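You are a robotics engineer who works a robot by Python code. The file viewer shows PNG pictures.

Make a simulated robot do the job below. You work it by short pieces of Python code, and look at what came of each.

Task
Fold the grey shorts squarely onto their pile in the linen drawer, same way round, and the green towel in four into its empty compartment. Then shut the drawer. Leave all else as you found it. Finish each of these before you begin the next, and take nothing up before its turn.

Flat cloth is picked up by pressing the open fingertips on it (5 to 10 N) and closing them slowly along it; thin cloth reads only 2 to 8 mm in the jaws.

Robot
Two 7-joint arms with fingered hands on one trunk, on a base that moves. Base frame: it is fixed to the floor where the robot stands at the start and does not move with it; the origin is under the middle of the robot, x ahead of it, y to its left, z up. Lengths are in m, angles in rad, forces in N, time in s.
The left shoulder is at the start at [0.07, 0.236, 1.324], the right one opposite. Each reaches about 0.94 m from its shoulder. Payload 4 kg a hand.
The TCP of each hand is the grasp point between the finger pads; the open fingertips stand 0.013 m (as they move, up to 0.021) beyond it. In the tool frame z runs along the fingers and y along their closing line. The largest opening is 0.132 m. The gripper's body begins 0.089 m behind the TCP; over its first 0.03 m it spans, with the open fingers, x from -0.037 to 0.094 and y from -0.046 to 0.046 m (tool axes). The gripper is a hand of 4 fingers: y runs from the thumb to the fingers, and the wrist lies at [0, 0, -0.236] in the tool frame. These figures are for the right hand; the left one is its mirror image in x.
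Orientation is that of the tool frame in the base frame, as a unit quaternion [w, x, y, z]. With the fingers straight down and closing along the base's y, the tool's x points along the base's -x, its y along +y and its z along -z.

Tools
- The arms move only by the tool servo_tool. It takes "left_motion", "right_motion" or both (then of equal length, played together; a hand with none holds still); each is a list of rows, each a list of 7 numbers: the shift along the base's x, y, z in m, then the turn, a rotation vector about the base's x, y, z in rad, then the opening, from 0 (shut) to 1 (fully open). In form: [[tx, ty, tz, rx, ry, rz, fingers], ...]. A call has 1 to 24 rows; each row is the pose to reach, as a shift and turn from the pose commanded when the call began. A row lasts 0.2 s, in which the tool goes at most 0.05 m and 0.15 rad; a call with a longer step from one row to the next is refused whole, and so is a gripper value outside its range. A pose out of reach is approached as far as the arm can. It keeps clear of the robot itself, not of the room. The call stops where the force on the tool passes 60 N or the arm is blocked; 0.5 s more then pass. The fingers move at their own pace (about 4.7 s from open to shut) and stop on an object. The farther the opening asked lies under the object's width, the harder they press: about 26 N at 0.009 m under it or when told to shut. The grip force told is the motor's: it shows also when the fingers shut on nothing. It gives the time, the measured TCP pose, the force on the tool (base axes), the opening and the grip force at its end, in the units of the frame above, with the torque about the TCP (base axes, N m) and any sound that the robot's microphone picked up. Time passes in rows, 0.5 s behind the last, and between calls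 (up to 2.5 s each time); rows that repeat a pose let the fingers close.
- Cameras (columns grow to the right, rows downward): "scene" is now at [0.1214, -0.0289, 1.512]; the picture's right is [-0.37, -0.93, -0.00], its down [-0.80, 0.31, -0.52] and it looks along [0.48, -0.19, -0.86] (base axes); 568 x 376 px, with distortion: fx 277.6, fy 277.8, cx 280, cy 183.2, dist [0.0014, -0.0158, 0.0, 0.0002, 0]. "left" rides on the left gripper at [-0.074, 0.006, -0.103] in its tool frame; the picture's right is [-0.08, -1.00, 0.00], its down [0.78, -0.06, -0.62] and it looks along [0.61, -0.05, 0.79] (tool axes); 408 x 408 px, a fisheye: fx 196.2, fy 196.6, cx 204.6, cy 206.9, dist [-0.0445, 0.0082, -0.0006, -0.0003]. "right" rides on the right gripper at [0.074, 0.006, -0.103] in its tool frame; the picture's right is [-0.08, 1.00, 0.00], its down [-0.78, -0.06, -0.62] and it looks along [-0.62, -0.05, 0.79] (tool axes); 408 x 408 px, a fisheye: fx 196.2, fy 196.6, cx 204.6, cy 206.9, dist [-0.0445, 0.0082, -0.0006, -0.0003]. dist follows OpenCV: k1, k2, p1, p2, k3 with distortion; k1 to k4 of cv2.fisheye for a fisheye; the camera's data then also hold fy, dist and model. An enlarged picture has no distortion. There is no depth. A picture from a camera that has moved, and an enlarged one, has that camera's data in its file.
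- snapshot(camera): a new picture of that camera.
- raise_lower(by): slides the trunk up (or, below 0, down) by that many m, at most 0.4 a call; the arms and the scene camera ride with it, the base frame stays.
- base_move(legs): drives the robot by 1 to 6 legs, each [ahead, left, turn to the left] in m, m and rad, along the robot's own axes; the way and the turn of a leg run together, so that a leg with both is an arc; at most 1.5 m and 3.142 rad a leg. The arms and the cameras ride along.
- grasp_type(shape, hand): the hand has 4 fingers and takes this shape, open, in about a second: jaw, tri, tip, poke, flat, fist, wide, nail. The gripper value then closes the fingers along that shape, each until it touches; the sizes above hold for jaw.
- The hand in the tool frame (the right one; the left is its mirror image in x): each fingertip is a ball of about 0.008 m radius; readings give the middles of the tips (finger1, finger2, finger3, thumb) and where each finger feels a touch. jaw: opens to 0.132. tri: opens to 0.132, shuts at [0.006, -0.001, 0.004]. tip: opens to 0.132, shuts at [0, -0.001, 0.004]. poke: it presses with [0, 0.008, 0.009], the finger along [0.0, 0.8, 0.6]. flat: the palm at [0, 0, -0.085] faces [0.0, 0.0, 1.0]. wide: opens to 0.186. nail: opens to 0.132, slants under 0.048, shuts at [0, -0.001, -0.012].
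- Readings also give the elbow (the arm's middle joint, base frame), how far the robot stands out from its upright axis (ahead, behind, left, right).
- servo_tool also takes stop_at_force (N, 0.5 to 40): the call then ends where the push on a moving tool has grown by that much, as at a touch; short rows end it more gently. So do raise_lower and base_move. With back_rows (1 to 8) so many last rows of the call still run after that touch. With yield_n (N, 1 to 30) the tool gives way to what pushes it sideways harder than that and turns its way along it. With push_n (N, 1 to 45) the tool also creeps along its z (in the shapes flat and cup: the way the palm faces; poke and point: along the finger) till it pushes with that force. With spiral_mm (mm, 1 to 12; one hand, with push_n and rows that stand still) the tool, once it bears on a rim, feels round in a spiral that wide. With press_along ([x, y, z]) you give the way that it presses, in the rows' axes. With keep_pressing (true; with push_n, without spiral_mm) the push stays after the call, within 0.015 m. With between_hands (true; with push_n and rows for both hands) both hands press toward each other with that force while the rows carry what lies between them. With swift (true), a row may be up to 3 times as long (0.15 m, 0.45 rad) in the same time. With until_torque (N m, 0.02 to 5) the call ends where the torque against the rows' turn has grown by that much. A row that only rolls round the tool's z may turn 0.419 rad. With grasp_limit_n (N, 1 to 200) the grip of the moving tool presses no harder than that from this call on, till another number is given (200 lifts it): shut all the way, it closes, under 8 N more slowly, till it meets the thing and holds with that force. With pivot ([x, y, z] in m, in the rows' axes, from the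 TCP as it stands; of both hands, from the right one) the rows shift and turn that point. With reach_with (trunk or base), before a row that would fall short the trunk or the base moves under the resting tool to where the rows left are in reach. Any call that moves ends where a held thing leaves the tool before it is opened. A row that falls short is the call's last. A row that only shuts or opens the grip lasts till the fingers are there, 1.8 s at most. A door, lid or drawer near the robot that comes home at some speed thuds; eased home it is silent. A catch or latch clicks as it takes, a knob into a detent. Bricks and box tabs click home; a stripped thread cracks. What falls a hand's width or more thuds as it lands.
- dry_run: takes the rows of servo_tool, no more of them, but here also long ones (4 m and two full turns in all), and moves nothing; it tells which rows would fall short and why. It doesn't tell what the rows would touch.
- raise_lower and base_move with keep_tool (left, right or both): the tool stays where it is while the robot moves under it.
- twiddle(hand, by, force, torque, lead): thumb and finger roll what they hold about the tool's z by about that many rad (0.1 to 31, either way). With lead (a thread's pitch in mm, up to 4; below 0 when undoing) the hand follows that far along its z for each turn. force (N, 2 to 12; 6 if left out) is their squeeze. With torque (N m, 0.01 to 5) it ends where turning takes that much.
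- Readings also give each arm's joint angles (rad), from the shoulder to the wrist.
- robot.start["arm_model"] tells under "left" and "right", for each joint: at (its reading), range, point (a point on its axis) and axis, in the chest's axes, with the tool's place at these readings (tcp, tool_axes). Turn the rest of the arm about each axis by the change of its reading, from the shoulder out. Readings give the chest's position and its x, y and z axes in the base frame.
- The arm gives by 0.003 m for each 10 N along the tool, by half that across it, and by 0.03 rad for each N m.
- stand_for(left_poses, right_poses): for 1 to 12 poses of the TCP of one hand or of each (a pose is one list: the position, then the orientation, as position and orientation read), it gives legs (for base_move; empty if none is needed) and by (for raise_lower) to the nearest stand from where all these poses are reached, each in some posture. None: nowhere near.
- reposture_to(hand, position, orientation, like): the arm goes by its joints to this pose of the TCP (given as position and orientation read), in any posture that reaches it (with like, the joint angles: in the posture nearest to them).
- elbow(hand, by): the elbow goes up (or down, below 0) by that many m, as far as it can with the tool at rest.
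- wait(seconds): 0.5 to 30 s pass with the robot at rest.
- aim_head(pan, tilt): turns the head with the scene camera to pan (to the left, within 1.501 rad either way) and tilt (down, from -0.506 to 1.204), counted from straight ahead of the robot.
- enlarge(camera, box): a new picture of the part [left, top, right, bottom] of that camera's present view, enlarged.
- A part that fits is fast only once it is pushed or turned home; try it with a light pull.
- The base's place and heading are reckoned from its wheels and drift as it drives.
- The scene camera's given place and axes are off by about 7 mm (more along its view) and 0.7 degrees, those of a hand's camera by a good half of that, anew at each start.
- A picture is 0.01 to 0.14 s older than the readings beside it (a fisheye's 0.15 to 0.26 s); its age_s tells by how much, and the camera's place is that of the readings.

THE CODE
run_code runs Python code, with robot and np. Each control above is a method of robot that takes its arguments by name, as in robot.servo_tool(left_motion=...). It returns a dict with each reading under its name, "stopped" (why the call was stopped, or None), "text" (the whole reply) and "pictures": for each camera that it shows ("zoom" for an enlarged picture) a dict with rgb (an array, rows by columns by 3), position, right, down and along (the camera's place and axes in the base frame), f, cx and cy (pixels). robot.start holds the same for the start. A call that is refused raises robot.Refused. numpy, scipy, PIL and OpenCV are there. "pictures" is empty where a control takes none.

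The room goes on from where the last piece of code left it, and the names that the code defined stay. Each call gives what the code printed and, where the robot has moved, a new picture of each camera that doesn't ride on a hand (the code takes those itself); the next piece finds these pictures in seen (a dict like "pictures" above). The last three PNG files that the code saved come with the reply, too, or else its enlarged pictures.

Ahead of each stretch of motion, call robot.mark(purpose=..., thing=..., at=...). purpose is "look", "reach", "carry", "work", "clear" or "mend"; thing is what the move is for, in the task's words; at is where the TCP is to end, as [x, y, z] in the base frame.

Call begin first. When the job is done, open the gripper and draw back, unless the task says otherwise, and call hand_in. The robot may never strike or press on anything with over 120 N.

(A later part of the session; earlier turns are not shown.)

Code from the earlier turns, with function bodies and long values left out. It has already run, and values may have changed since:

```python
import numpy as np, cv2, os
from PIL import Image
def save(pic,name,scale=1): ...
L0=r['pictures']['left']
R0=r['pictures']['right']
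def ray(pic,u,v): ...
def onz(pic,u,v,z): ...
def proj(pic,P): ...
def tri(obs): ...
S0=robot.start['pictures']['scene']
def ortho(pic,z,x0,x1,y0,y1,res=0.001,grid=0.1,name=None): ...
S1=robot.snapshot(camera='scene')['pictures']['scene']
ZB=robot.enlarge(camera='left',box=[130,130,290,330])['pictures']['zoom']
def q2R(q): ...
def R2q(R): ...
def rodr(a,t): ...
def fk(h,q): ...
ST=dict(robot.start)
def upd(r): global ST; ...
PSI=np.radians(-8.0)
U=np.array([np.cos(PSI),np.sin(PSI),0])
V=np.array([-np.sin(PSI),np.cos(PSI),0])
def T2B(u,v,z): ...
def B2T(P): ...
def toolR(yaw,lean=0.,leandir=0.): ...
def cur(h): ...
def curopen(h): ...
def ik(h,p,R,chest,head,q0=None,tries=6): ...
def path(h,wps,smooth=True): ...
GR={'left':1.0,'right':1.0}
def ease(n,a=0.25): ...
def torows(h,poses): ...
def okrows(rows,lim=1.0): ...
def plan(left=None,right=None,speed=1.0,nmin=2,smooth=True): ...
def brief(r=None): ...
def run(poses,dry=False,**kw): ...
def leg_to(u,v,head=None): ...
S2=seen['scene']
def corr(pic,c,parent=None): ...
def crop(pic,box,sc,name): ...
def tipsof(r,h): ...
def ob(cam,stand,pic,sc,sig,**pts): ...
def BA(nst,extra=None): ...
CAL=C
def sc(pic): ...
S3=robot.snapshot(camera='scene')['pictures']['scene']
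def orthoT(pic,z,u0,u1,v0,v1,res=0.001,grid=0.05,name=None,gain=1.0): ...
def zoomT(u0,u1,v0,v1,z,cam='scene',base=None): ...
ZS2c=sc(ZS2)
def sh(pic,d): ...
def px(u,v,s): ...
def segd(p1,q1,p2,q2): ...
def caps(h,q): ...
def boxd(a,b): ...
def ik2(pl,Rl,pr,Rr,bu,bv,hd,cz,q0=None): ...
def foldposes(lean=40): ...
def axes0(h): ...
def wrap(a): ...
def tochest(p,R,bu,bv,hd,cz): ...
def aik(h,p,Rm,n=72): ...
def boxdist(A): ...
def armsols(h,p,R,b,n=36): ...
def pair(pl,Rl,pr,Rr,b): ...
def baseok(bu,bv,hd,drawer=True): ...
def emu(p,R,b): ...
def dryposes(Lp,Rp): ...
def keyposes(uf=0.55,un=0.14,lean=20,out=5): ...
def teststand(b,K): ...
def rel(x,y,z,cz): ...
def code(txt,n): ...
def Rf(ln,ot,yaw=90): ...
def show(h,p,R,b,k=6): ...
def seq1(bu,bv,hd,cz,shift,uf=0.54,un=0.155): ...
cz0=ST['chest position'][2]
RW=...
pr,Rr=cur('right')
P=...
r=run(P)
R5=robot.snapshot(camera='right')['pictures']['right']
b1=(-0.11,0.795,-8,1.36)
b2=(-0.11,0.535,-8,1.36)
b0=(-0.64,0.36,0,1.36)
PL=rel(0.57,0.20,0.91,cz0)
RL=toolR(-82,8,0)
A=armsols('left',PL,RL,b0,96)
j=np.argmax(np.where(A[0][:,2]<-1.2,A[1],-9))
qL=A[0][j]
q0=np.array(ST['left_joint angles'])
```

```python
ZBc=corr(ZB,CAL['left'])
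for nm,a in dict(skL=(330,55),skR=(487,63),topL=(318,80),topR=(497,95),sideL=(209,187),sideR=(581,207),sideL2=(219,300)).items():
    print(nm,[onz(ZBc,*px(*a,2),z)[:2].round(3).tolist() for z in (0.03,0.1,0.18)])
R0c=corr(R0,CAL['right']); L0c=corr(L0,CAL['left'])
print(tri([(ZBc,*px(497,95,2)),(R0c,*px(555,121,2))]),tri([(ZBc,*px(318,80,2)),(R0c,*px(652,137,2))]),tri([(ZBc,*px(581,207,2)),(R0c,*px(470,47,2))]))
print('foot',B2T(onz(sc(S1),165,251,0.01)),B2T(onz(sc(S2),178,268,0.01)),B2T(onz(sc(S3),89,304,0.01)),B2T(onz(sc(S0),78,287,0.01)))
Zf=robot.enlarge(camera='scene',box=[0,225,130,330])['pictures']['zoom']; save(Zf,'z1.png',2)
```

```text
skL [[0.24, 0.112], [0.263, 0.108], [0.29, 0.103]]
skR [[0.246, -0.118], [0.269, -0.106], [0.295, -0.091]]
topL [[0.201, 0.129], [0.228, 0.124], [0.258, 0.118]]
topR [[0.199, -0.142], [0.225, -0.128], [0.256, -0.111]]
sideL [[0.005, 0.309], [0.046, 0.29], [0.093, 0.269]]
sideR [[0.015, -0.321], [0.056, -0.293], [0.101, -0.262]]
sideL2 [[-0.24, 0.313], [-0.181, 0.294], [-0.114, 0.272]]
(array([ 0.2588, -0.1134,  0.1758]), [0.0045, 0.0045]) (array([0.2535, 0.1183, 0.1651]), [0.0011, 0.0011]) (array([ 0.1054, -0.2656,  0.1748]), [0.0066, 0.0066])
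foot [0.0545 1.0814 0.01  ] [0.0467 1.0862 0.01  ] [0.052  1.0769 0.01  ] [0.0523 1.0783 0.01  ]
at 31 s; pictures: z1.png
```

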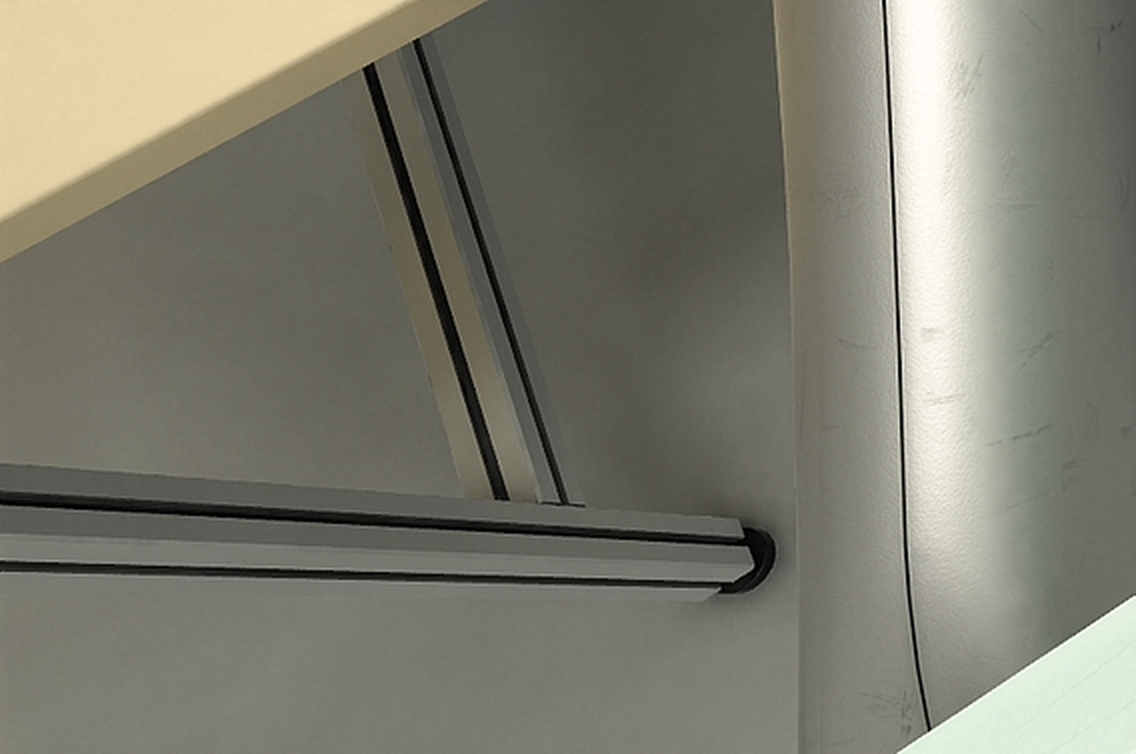

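```python
def seq2(bu,bv,hd,cz,shift,uf=0.538,un=0.15):
    b1=(bu,bv,hd,cz); b2=(bu,bv-shift,hd,cz)
    S=[(b1,(0.40,0.95,0.87),Rf(0,10),(0.22,0.75,0.89),toolR(70,32,60)),
       (b1,(0.44,1.02,0.87),Rf(0,10),(un,0.89,0.85),Rf(10,0)),
       (b1,(0.44,1.02,0.87),Rf(0,10),(un,0.912,0.812),Rf(0,0)),
       (b1,(0.44,1.02,0.87),Rf(0,10),(un,0.89,0.812),Rf(0,0)),
       (b1,(uf,0.82,0.85),Rf(0,5),(un,0.86,0.85),Rf(18,0)),
       (b1,(uf,0.796,0.812),Rf(0,0),(un,0.86,0.85),Rf(22,0)),
       (b1,(uf,0.772,0.812),Rf(0,0),(un,0.86,0.85),Rf(22,0)),
       (b1,(uf,0.772,0.85),Rf(0,5),(un,0.82,0.90),Rf(30,0)),
       (b1,(uf,0.641+shift/2,0.875),Rf(5,10),(un,0.641+shift/2,0.95),Rf(38,0)),
       (b2,(uf,0.50,0.86),Rf(10,10),(un,0.45,0.90),Rf(35,0)),
       (b2,(uf,0.485,0.83),Rf(10,10),(un,0.375,0.84),Rf(30,0))]
    Lp=[emu(T2B(*s[1]),s[2],s[0]) for s in S]; Rp=[emu(T2B(*s[3]),s[4],s[0]) for s in S]
    print([float(round(pair(T2B(*s[1]),s[2],T2B(*s[3]),s[4],s[0])[0],2)) for s in S])
    print((bu,bv,hd,cz,shift),dryposes(Lp,Rp))
seq2(-0.12,0.78,-4,1.324,0.25)
seq2(-0.11,0.775,-4,1.35,0.25)
seq2(-0.12,0.78,-7,1.324,0.25)
```

```text
[0.22, 0.2, 0.17, 0.16, 0.41, 0.3, 0.25, 0.24, 0.07, 0.14, 0.21]
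(-0.12, 0.78, -4, 1.324, 0.25) every row is in reach
[0.26, 0.29, 0.24, 0.23, 0.45, 0.32, 0.26, 0.29, 0.11, 0.2, 0.22]
(-0.11, 0.775, -4, 1.35, 0.25) every row is in reach
[0.25, 0.26, 0.17, 0.16, 0.4, 0.37, 0.33, 0.27, 0.1, 0.17, 0.27]
(-0.12, 0.78, -7, 1.324, 0.25) every row is in reach
at 31 s; pictures: scene
```

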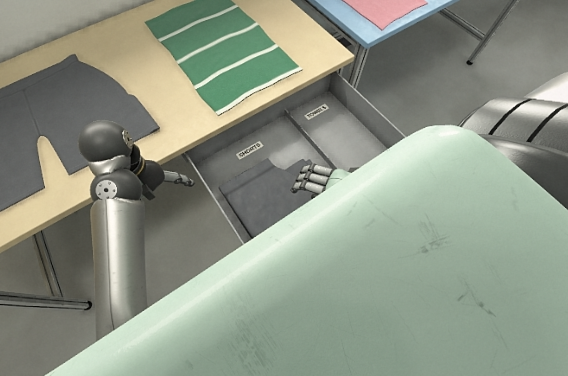

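```python
robot.mark(purpose='reach',thing='grey shorts',at=list(T2B(0.15,0.905,0.815)))
r=upd(robot.raise_lower(by=0.025))
r=upd(robot.base_move(legs=[leg_to(-0.112,0.775,PSI+np.radians(-5))])); brief(r)
r=upd(robot.aim_head(pan=0.0,tilt=0.98))
print(B2T([*ST['robot x, y, heading'][:2],0]),np.degrees(ST['robot x, y, heading'][2]-PSI))
S4=robot.snapshot(camera='scene')['pictures']['scene']; save(S4,'s.png',2)
L4=robot.snapshot(camera='left')['pictures']['left']; R6=robot.snapshot(camera='right')['pictures']['right']
def side(ims,name):
    H=max(i.shape[0] for i in ims); Image.fromarray(np.hstack([np.pad(i,((0,H-i.shape[0]),(0,4),(0,0))) for i in ims])).save(name)
def up(pic,s=1.8): return cv2.resize(pic['rgb'],None,fx=s,fy=s,interpolation=cv2.INTER_CUBIC)
side([up(L4),up(R6)],'h.png')
orthoT(sc(S4),0.806,-0.05,0.75,0.1,1.15,res=0.0009,name='o.png');
```

```text
t 35.7 stopped: None base [0.558, 0.5772, -0.223] chest z 1.3493
  left T [0.3677 0.7906 0.8998] F [-0.1, -0.1, 0.0] w 0.1319 gf 0.2 q [0.225, -0.056, -0.468, 1.768, 0.133, -2.007, 1.915] elb [0.08 0.97 1.02]
  right T [0.1612 0.503  0.9044] F [0.6, 0.4, 0.3] w 0.049 gf 0.0 q [-0.579, 1.504, -0.871, 2.423, 0.613, -0.384, 0.634] elb [-0.1  0.2  1.3]
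[-0.1138  0.7811  0.    ] -4.776958831417358
at 37 s; pictures: scene, s.png, h.png, o.png
```

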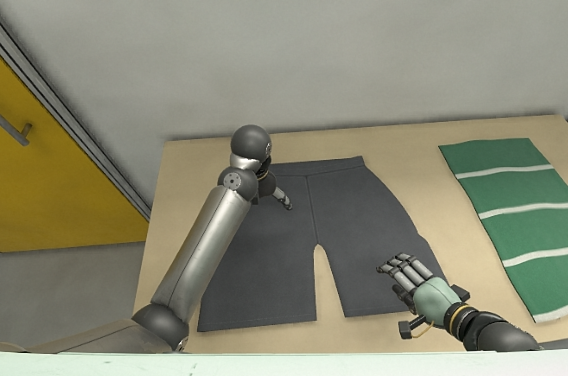

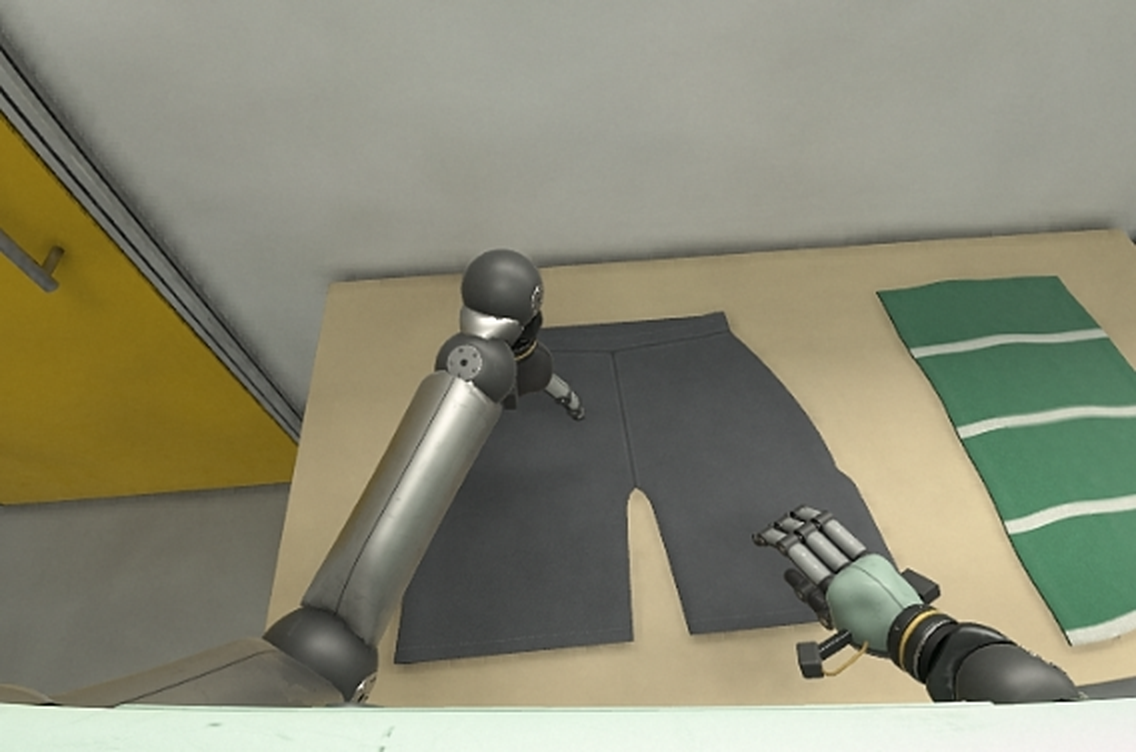

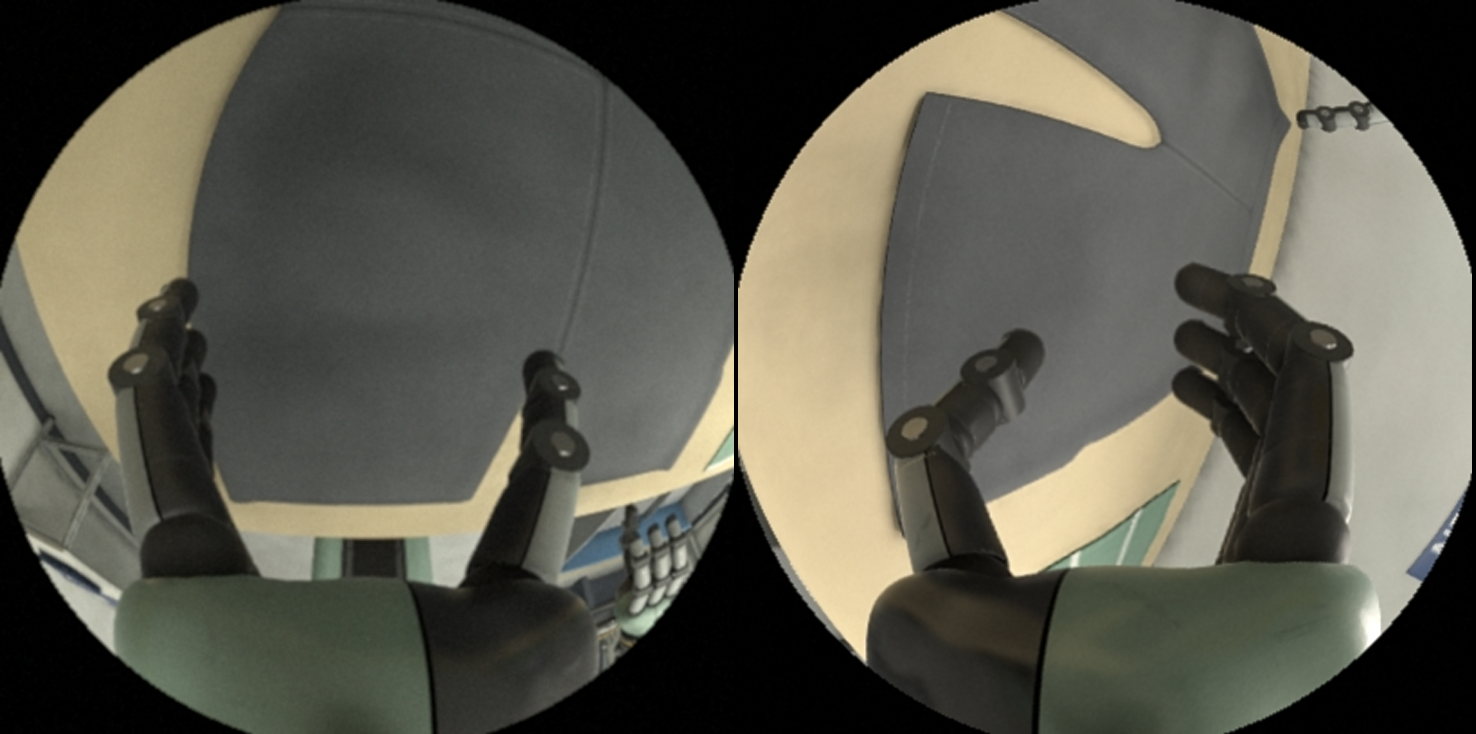

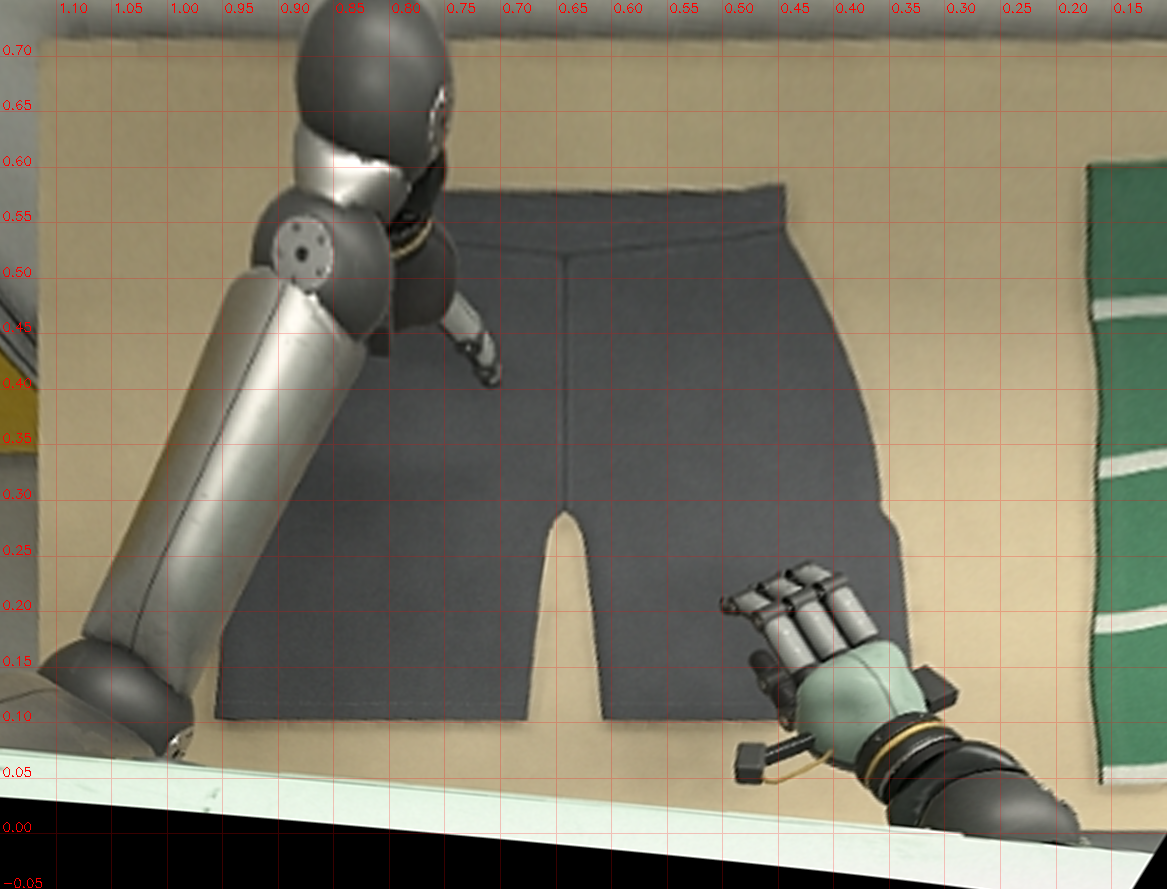

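```python
un=0.145; G0=0.45
P=plan(left=[(T2B(0.42,0.93,0.895),Rf(0,6),0.7),(T2B(0.45,1.0,0.885),Rf(0,10),G0)],
       right=[(T2B(0.21,0.68,0.90),toolR(60,36,52),0.42),(T2B(0.17,0.86,0.865),toolR(85,14,80),G0),(T2B(un,0.904,0.828),Rf(0,0),G0)],speed=0.85)
d=run(P,dry=True)
if 'every row' in d['text']:
    robot.mark(purpose='reach',thing='grey shorts, hem corner of the left leg',at=list(T2B(un,0.904,0.815)))
    r=run(P); brief(r)
def look(name='h.png',s=1.8):
    global Lp_,Rp_
    Lp_=corr(robot.snapshot(camera='left')['pictures']['left'],CAL['left']); Rp_=corr(robot.snapshot(camera='right')['pictures']['right'],CAL['right'])
    side([up(Lp_,s),up(Rp_,s)],name)
look(); print([B2T(t) for t in tipsof(ST,'right')])
orthoT(Rp_,0.806,0.05,0.3,0.75,1.05,res=0.0005,name='o.png');
```

```text
16 rows; dry: every row is in reach
left fingertips at the last pose, as now bent (base frame): [[1.18, 0.787, 0.884], [1.158, 0.79, 0.88], [1.135, 0.793, 0.876], [1.136, 0.641, 0.882]]
right fingertips at the last pose, as now bent (base frame): [[0.813, 0.698, 0.823], [0.836, 0.695, 0.823], [0.858, 0.692, 0.823], [0.826, 0.629, 0.824]]
t 41.4 stopped: None base [0.558, 0.5773, -0.223] chest z 1.3494
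  left T [0.4494 1.0017 0.8852] F [-0.1, 0.0, -0.1] w 0.0585 gf 0.0 q [0.157, 0.038, 0.021, 1.805, 0.129, -1.785, 1.506] elb [0.06 1.02 1.01]
  right T [0.1447 0.9055 0.8283] F [-0.1, 0.1, 0.0] w 0.0585 gf 0.1 q [1.066, -0.278, -1.855, 1.56, -1.431, -0.492, 1.792] elb [0.23 0.64 1.18]
  > left joints allow a turn about the tool's z of: [1.222, -2.269]
  > right joints allow a turn about the tool's z of: [0.524, -4.887]
[array([0.1218, 0.9423, 0.8234]), array([0.1451, 0.9429, 0.8235]), array([0.1681, 0.9421, 0.8236]), array([0.1442, 0.8668, 0.8247])]
at 41 s; pictures: scene, h.png, o.png
```

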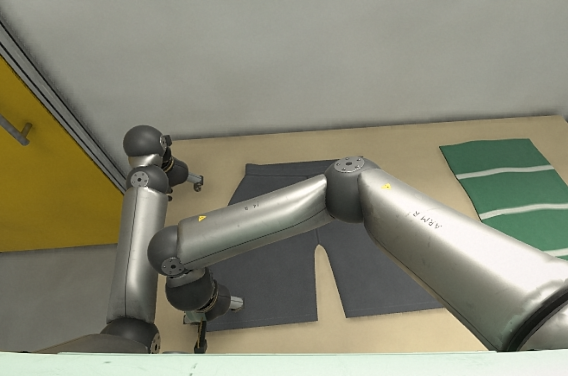

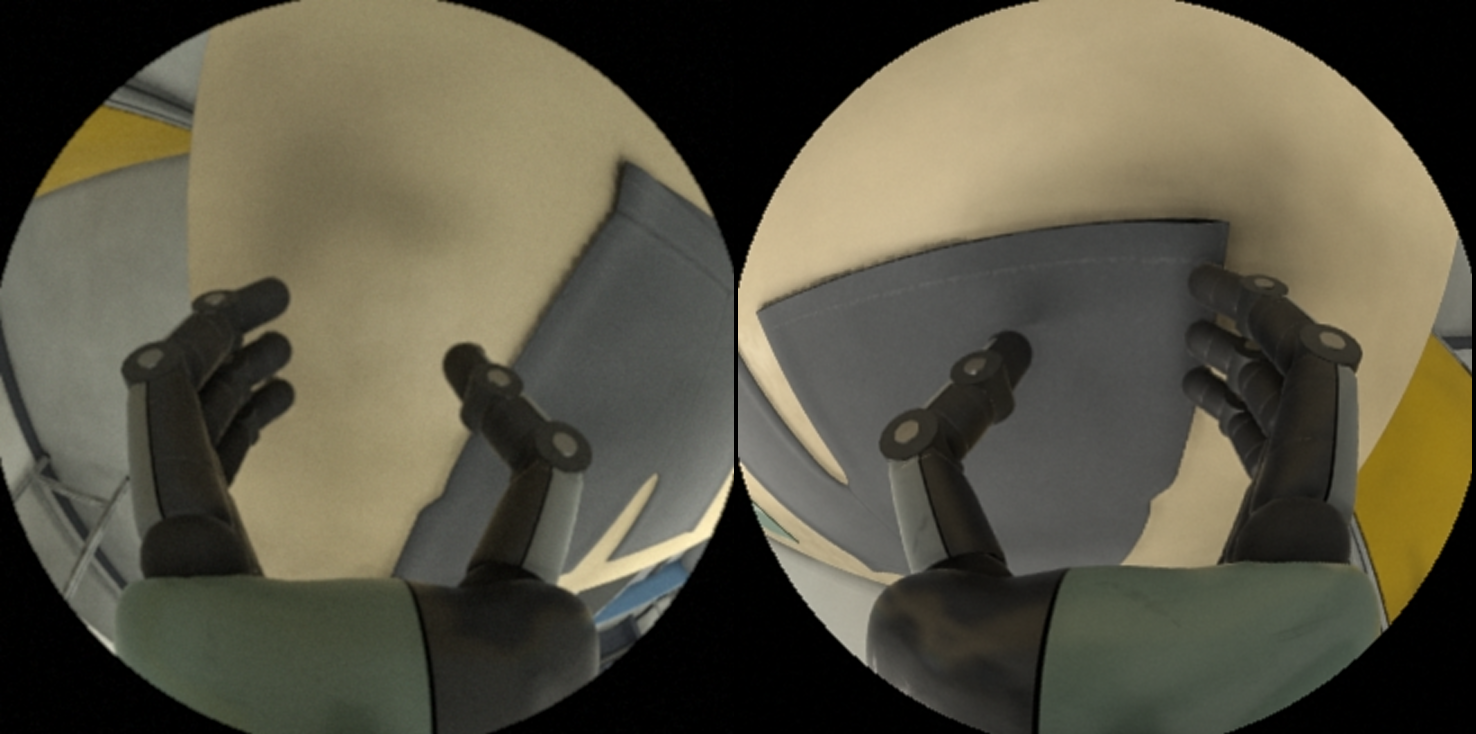

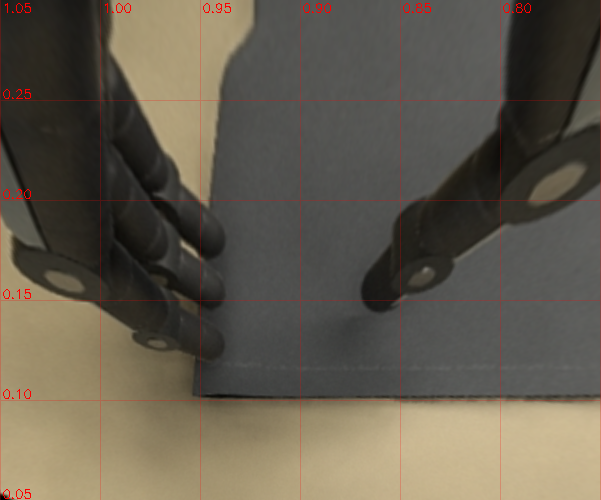

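```python
def here(): 
    x,y,th=ST['robot x, y, heading']; t=B2T([x,y,0]); return (t[0],t[1],np.degrees(th-PSI),ST['chest position'][2])
def seq3(shift,uf=0.538,un=0.145):
    b1=here(); b2=(b1[0],b1[1]-shift,b1[2],b1[3])
    S=[(b1,(0.45,1.0,0.885),Rf(0,10),(un,0.902,0.812),Rf(0,0)),
       (b1,(0.45,1.0,0.885),Rf(0,10),(un,0.875,0.812),Rf(0,0)),
       (b1,(uf,0.82,0.85),Rf(0,5),(un,0.85,0.85),Rf(18,0)),
       (b1,(uf,0.79,0.812),Rf(0,0),(un,0.85,0.85),Rf(22,0)),
       (b1,(uf,0.765,0.812),Rf(0,0),(un,0.85,0.85),Rf(22,0)),
       (b1,(uf,0.765,0.85),Rf(0,5),(un,0.82,0.90),Rf(30,0)),
       (b1,(uf,0.641+shift/2,0.875),Rf(5,10),(un,0.641+shift/2,0.95),Rf(38,0)),
       (b2,(uf,0.50,0.86),Rf(10,10),(un,0.45,0.90),Rf(35,0)),
       (b2,(uf,0.485,0.83),Rf(10,10),(un,0.375,0.84),Rf(30,0))]
    Lp=[emu(T2B(*s[1]),s[2],s[0]) for s in S]; Rp=[emu(T2B(*s[3]),s[4],s[0]) for s in S]
    print(dryposes(Lp,Rp))
seq3(0.24)
print(B2T(tri([(Lp_,*px(625,160,1.8)),(ZS2c,*px(483,108,2))])[0]),B2T(tri([(Lp_,*px(616,211,1.8)),(ZS2c,*px(461,141,2))])[0]))
orthoT(Lp_,0.812,0.4,0.7,0.7,1.0,res=0.0005,name='o.png');
```

```text
every row is in reach
[0.583  0.8333 0.8118] [0.5418 0.8377 0.8089]
at 41 s; pictures: scene, o.png
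```

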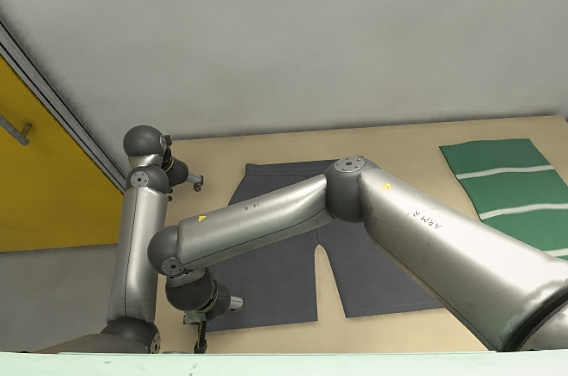

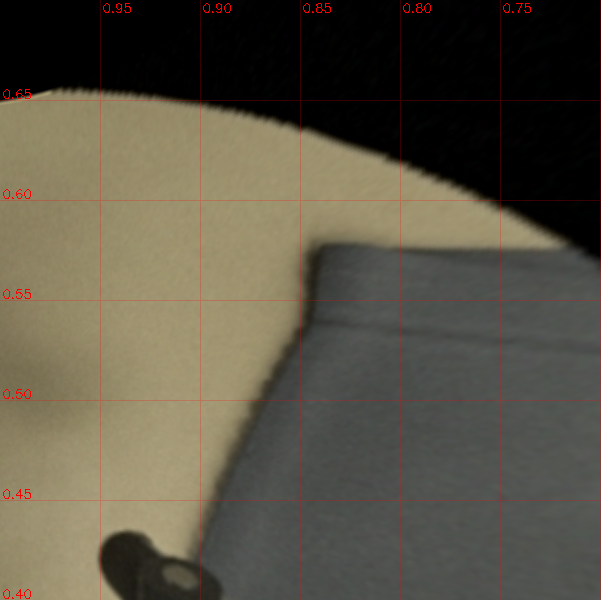

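```python
robot.mark(purpose='reach',thing='grey shorts, hem corner of the left leg',at=list(T2B(un,0.901,0.814)))
R_=Rf(0,0)
r=run({'right':[(T2B(un,0.902,0.824),R_,G0)]+[(T2B(un,0.901,0.821),R_,G0)]*5},push_n=7); brief(r)
print([B2T(t) for t in tipsof(ST,'right')]); look()
```

```text
t 43.1 stopped: None base [0.558, 0.5772, -0.223] chest z 1.3495
  left T [0.4491 1.0008 0.8859] F [-0.1, 0.0, -0.2] w 0.0585 gf 0.1 q [0.157, 0.038, 0.021, 1.805, 0.129, -1.787, 1.506] elb [0.06 1.02 1.01]
  right T [0.1452 0.9012 0.8151] F [-0.2, -1.5, 8.2] w 0.0585 gf 0.1 q [1.049, -0.258, -1.873, 1.545, -1.393, -0.499, 1.742] elb [0.23 0.63 1.18]
  > right joints allow a turn about the tool's z of: [1.222, -4.887]
[array([0.1219, 0.9377, 0.8106]), array([0.1452, 0.9386, 0.8105]), array([0.1682, 0.938 , 0.8104]), array([0.1451, 0.8624, 0.8113])]
at 43 s; pictures: scene, h.png
```

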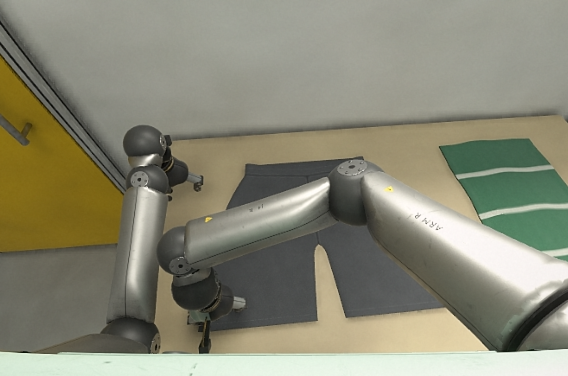

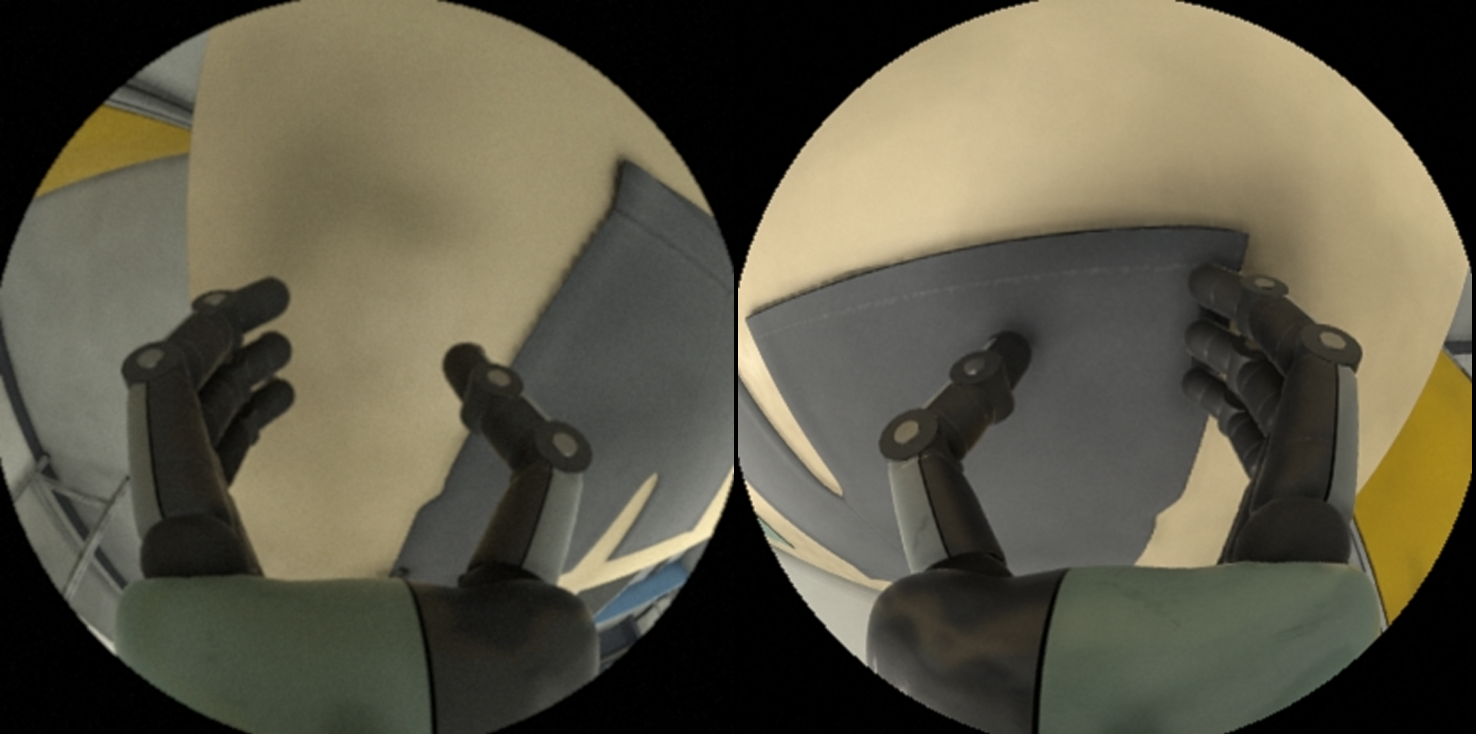

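```python
def pinchrows(g0,shift,n=14,hold=3):
    rows=[]
    for i in range(1,n+1):
        f=i/n; rows.append([*map(float,np.array(shift)*f),0,0,0,float(g0*(1-f))])
    return rows+[rows[-1]]*hold
robot.mark(purpose='work',thing='grey shorts, hem corner of the left leg',at=list(T2B(un,0.876,0.815)))
r=upd(robot.servo_tool(right_motion=pinchrows(G0,-0.025*V),push_n=7)); GR['right']=0.0; brief(r)
look()
Zr=robot.enlarge(camera='right',box=[110,90,310,290])['pictures']['zoom']; save(Zr,'z1.png',2)
```

```text
t 47.0 stopped: None base [0.558, 0.5773, -0.223] chest z 1.3495
  left T [0.4489 1.0011 0.8857] F [-0.1, -0.1, -0.1] w 0.0585 gf 0.0 q [0.157, 0.038, 0.021, 1.805, 0.129, -1.787, 1.506] elb [0.06 1.02 1.01]
  right T [0.1449 0.8774 0.8142] F [0.1, 1.3, 8.9] w 0.0057 gf 25.4 q [1.054, -0.19, -1.874, 1.621, -1.395, -0.515, 1.751] elb [0.23 0.61 1.18]
  > right joints allow a turn about the tool's z of: [1.222, -4.887]
at 47 s; pictures: scene, h.png, z1.png
```

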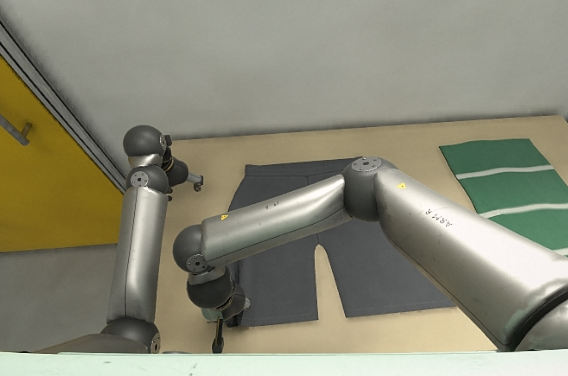

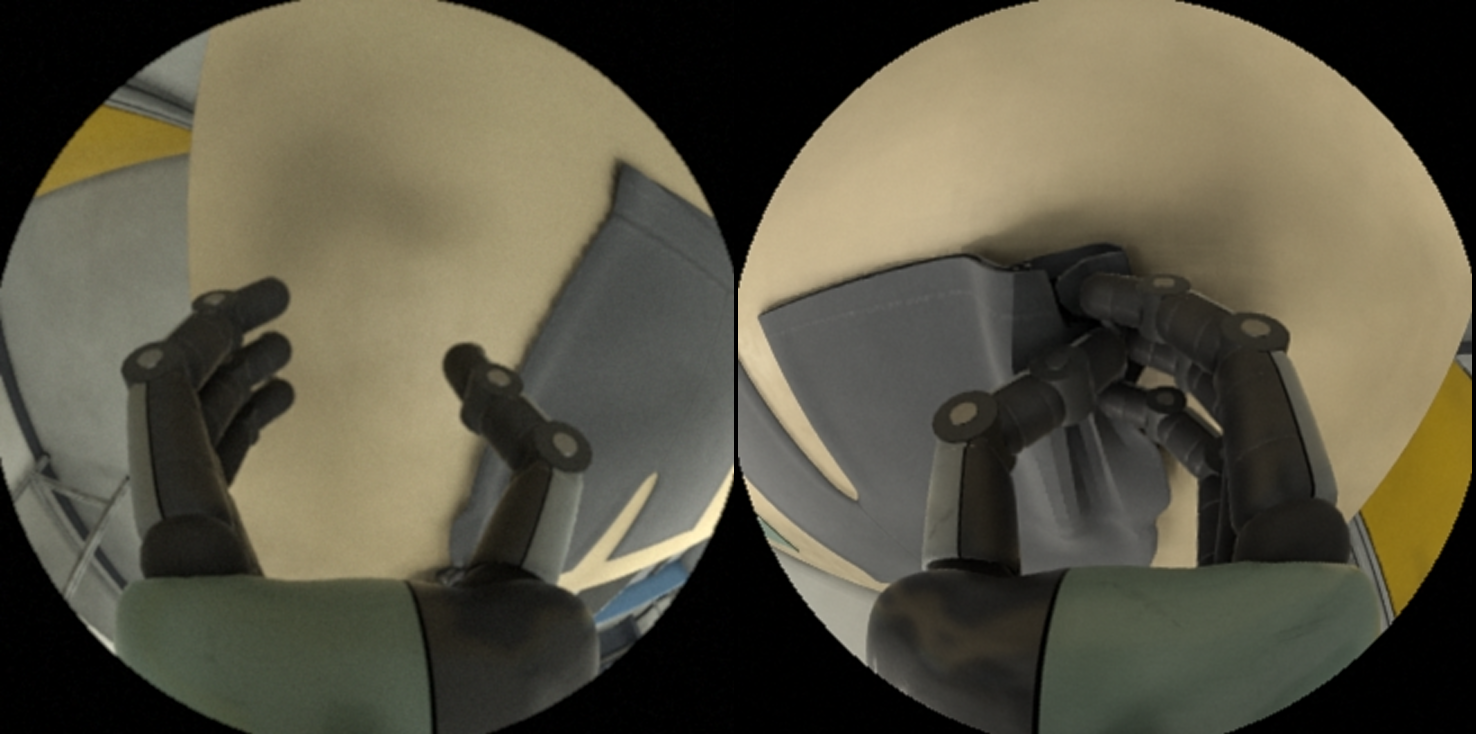

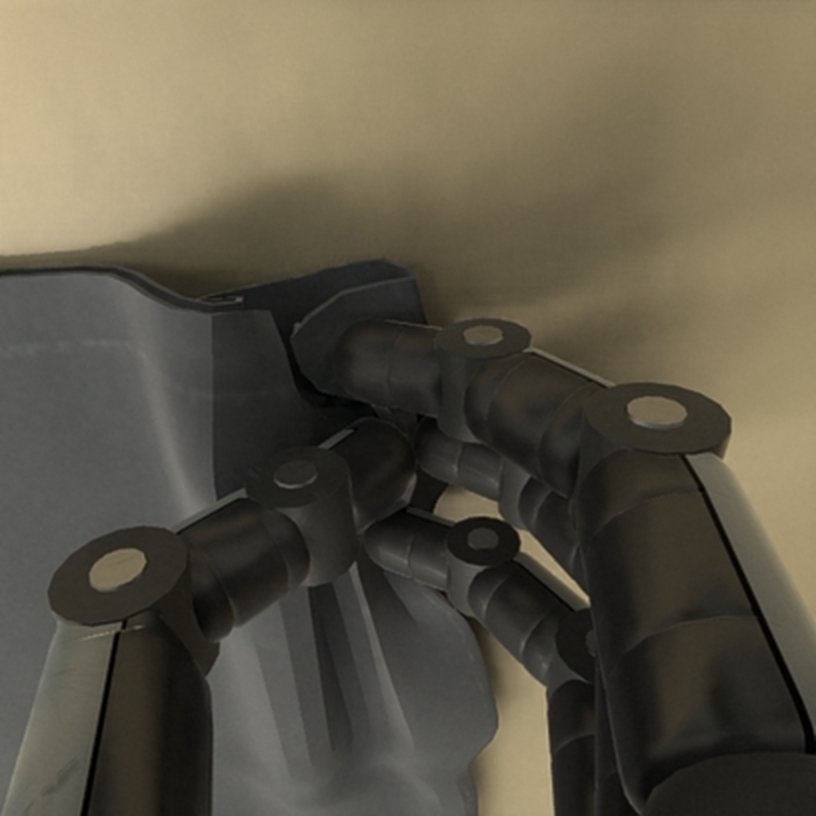

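```python
uf=0.545
P=plan(left=[(T2B(0.52,0.87,0.868),Rf(0,6),G0),(T2B(uf,0.787,0.83),Rf(0,0),G0)],
       right=[(T2B(un,0.872,0.835),Rf(8,0),0),(T2B(un,0.85,0.855),Rf(22,0),0)],speed=0.6)
d=run(P,dry=True)
if 'every row' in d['text']:
    robot.mark(purpose='reach',thing='grey shorts, left corner of the waistband',at=list(T2B(uf,0.787,0.815)))
    r=run(P); brief(r)
look(); print([B2T(t) for t in tipsof(ST,'left')])
orthoT(Lp_,0.81,0.4,0.7,0.65,0.95,res=0.0005,name='o.png');
```

```text
11 rows; dry: every row is in reach
left fingertips at the last pose, as now bent (base frame): [[1.239, 0.525, 0.825], [1.217, 0.528, 0.825], [1.194, 0.531, 0.825], [1.206, 0.453, 0.827]]
right fingertips at the last pose, as now bent (base frame): [[0.801, 0.609, 0.852], [0.826, 0.621, 0.853], [0.847, 0.604, 0.852], [0.823, 0.603, 0.852]]
t 50.5 stopped: None base [0.558, 0.5773, -0.223] chest z 1.349
  left T [0.5452 0.7871 0.8291] F [-0.1, -0.4, -0.3] w 0.0589 gf 0.3 q [0.686, -0.204, -0.241, 0.84, 0.204, -1.548, 1.765] elb [0.21 0.91 1.11]
  right T [0.1453 0.8465 0.8518] F [0.4, 0.2, -0.3] w 0.0 gf 26.1 q [1.124, 0.237, -1.904, 2.051, -0.923, -0.606, 1.485] elb [0.24 0.46 1.19]
  > left joints allow a turn about the tool's z of: [5.934, -1.222]
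  > right joints allow a turn about the tool's z of: [1.745, -4.887]
[array([0.569 , 0.825 , 0.8242]), array([0.5458, 0.824 , 0.8245]), array([0.5234, 0.8248, 0.8242]), array([0.5456, 0.7476, 0.8255])]
at 50 s; pictures: scene, h.png, o.png
```

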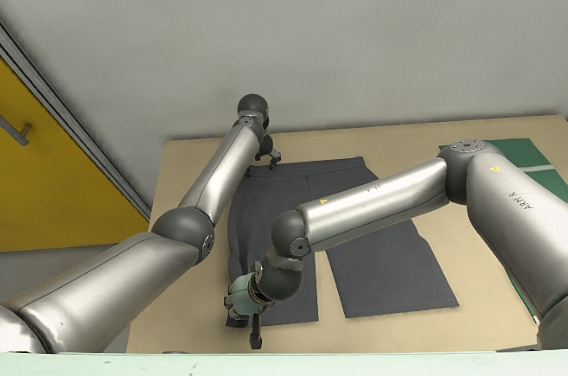

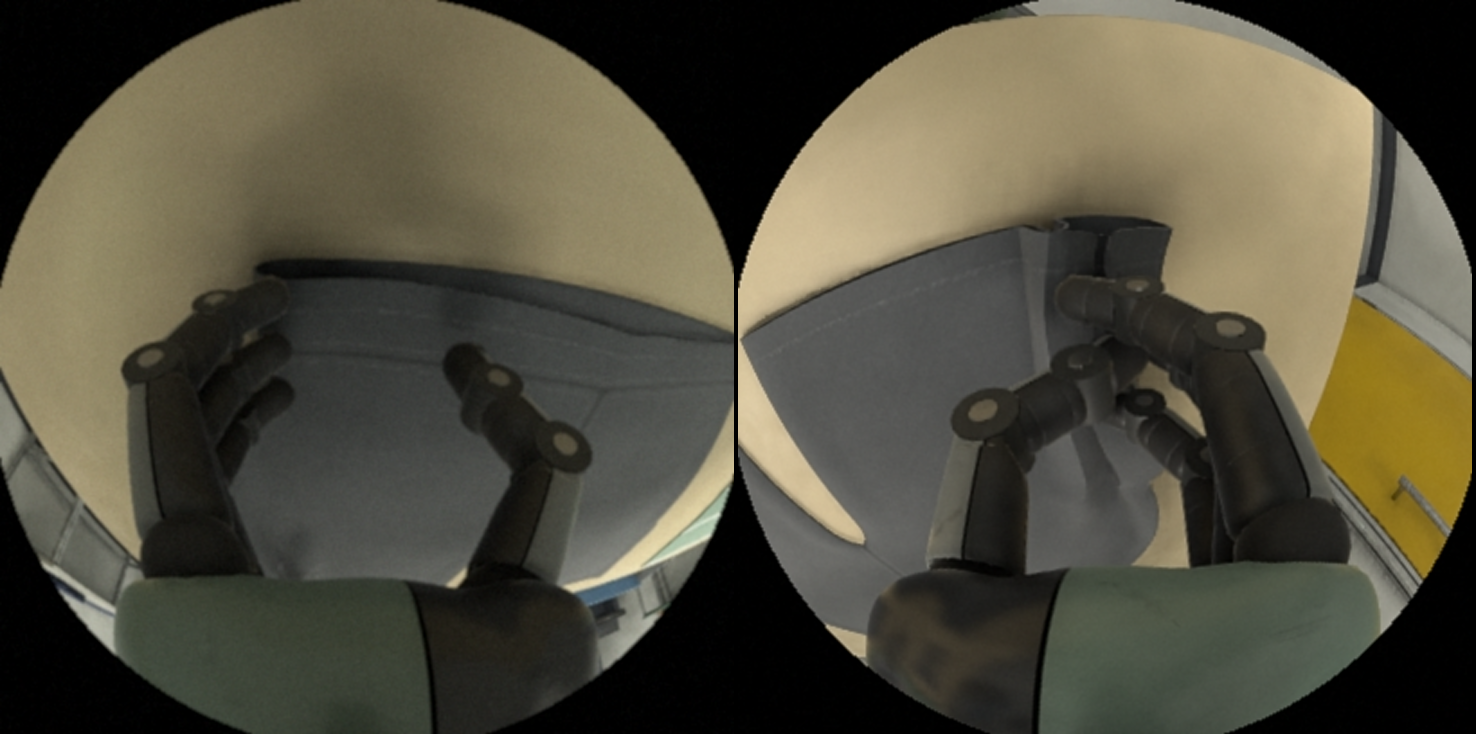

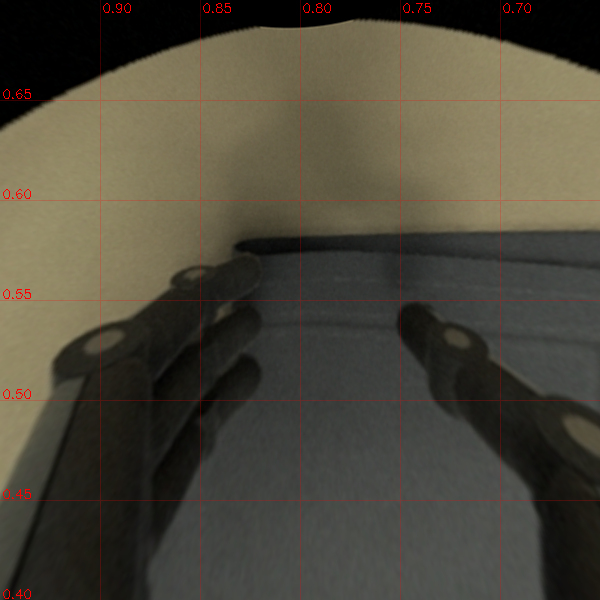

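```python
Zr2=corr(robot.enlarge(camera='right',box=[110,90,310,290])['pictures']['zoom'],CAL['right']); save(Zr2,'z1.png',2)
Zs=sc(robot.enlarge(camera='scene',box=[200,250,320,345])['pictures']['zoom']); save(Zs,'z2.png',2)
Zl=corr(robot.enlarge(camera='left',box=[110,260,230,380])['pictures']['zoom'],CAL['left']); save(Zl,'z3.png',2)
c0=onz(corr(Zr,CAL['right']),*px(412,265,2),0.806); print(B2T(c0),proj(Zr2,c0)*2,proj(Zs,c0)*2)
print(ST['right_fingertips'],ST.get('right_touch'))
```

```text
[0.1068 0.8852 0.806 ] [[446.446  195.7282]] [[314.7289 612.602 ]]
[[0.0234, -0.008, -0.0007], [-0.0002, 0.0155, 0.0094], [-0.0226, -0.0071, -0.0002], [0.0013, 0.0055, -0.0012]] [[0.023, -0.0011, -0.0078], None, [-0.0236, -0.0007, -0.008], [0.0001, -0.0097, -0.0101]]
at 50 s; pictures: z1.png, z2.png, z3.png
```

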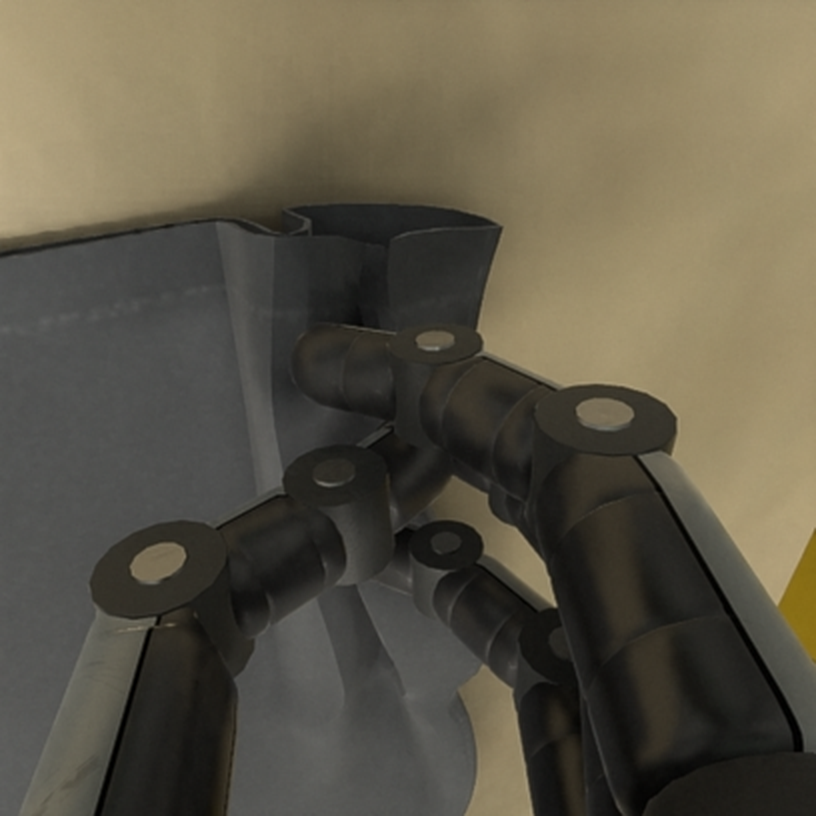

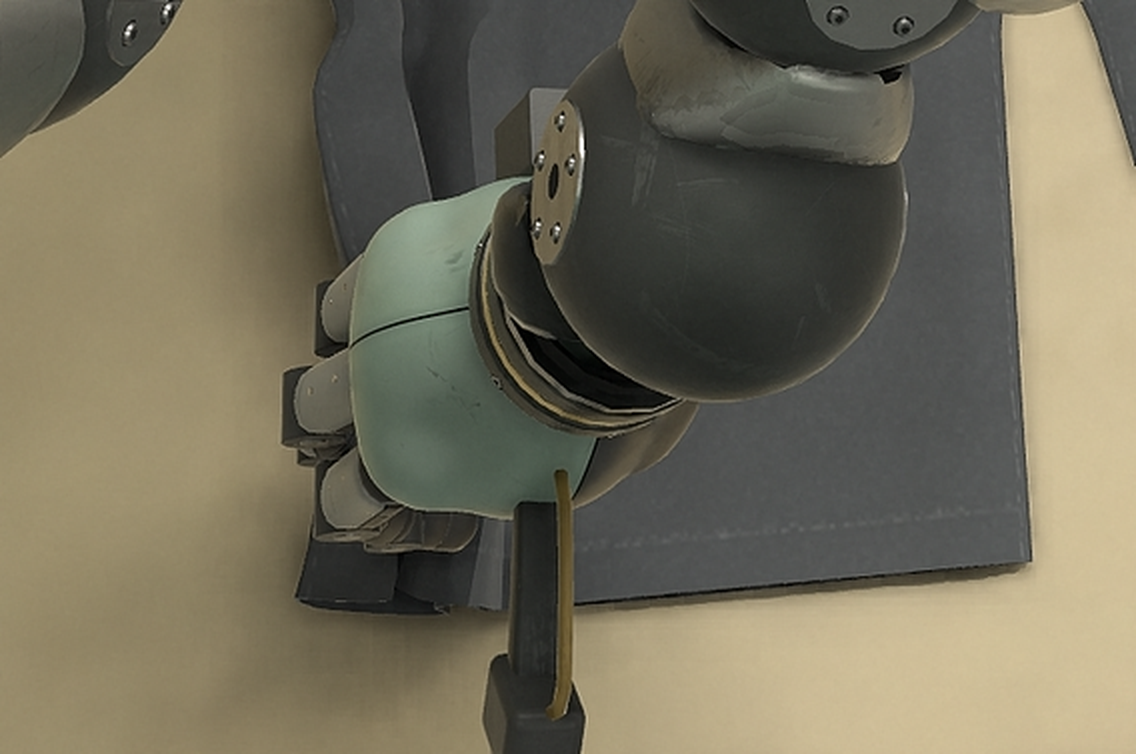

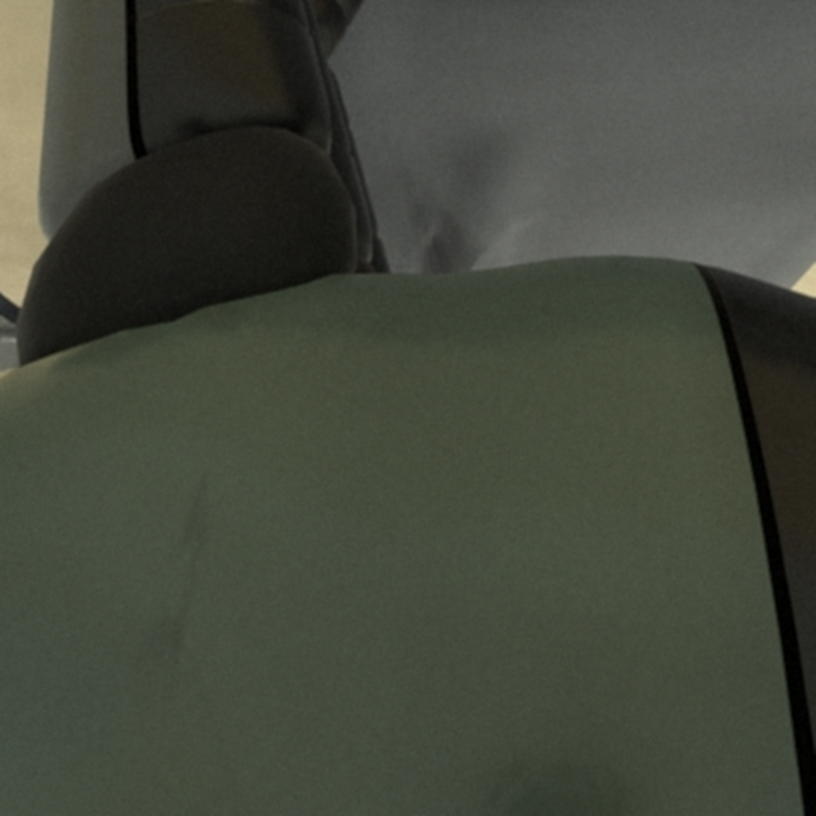

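```python
Pp,res=tri([(Zr2,*px(501,227,2)),(Zs,*px(296,599,2))]); print(B2T(Pp),res)
Pp,res=tri([(Zr2,*px(390,238,2)),(Zs,*px(392,598,2))]); print(B2T(Pp),res)
Pp,res=tri([(Zr2,*px(218,222,2)),(Zs,*px(502,607,2))]); print(B2T(Pp),res)
print([B2T(t) for t in tipsof(ST,'right')])
```

```text
[0.1086 0.8865 0.8298] [0.0007, 0.0007]
[0.1056 0.8587 0.8332] [0.0004, 0.0004]
[0.1039 0.8298 0.803 ] [0.0006, 0.0006]
[array([0.1219, 0.8388, 0.8495]), array([0.1455, 0.8644, 0.8489]), array([0.1679, 0.8398, 0.8493]), array([0.144 , 0.8511, 0.855 ])]
at 50 s; pictures: none, as the robot has not moved
```

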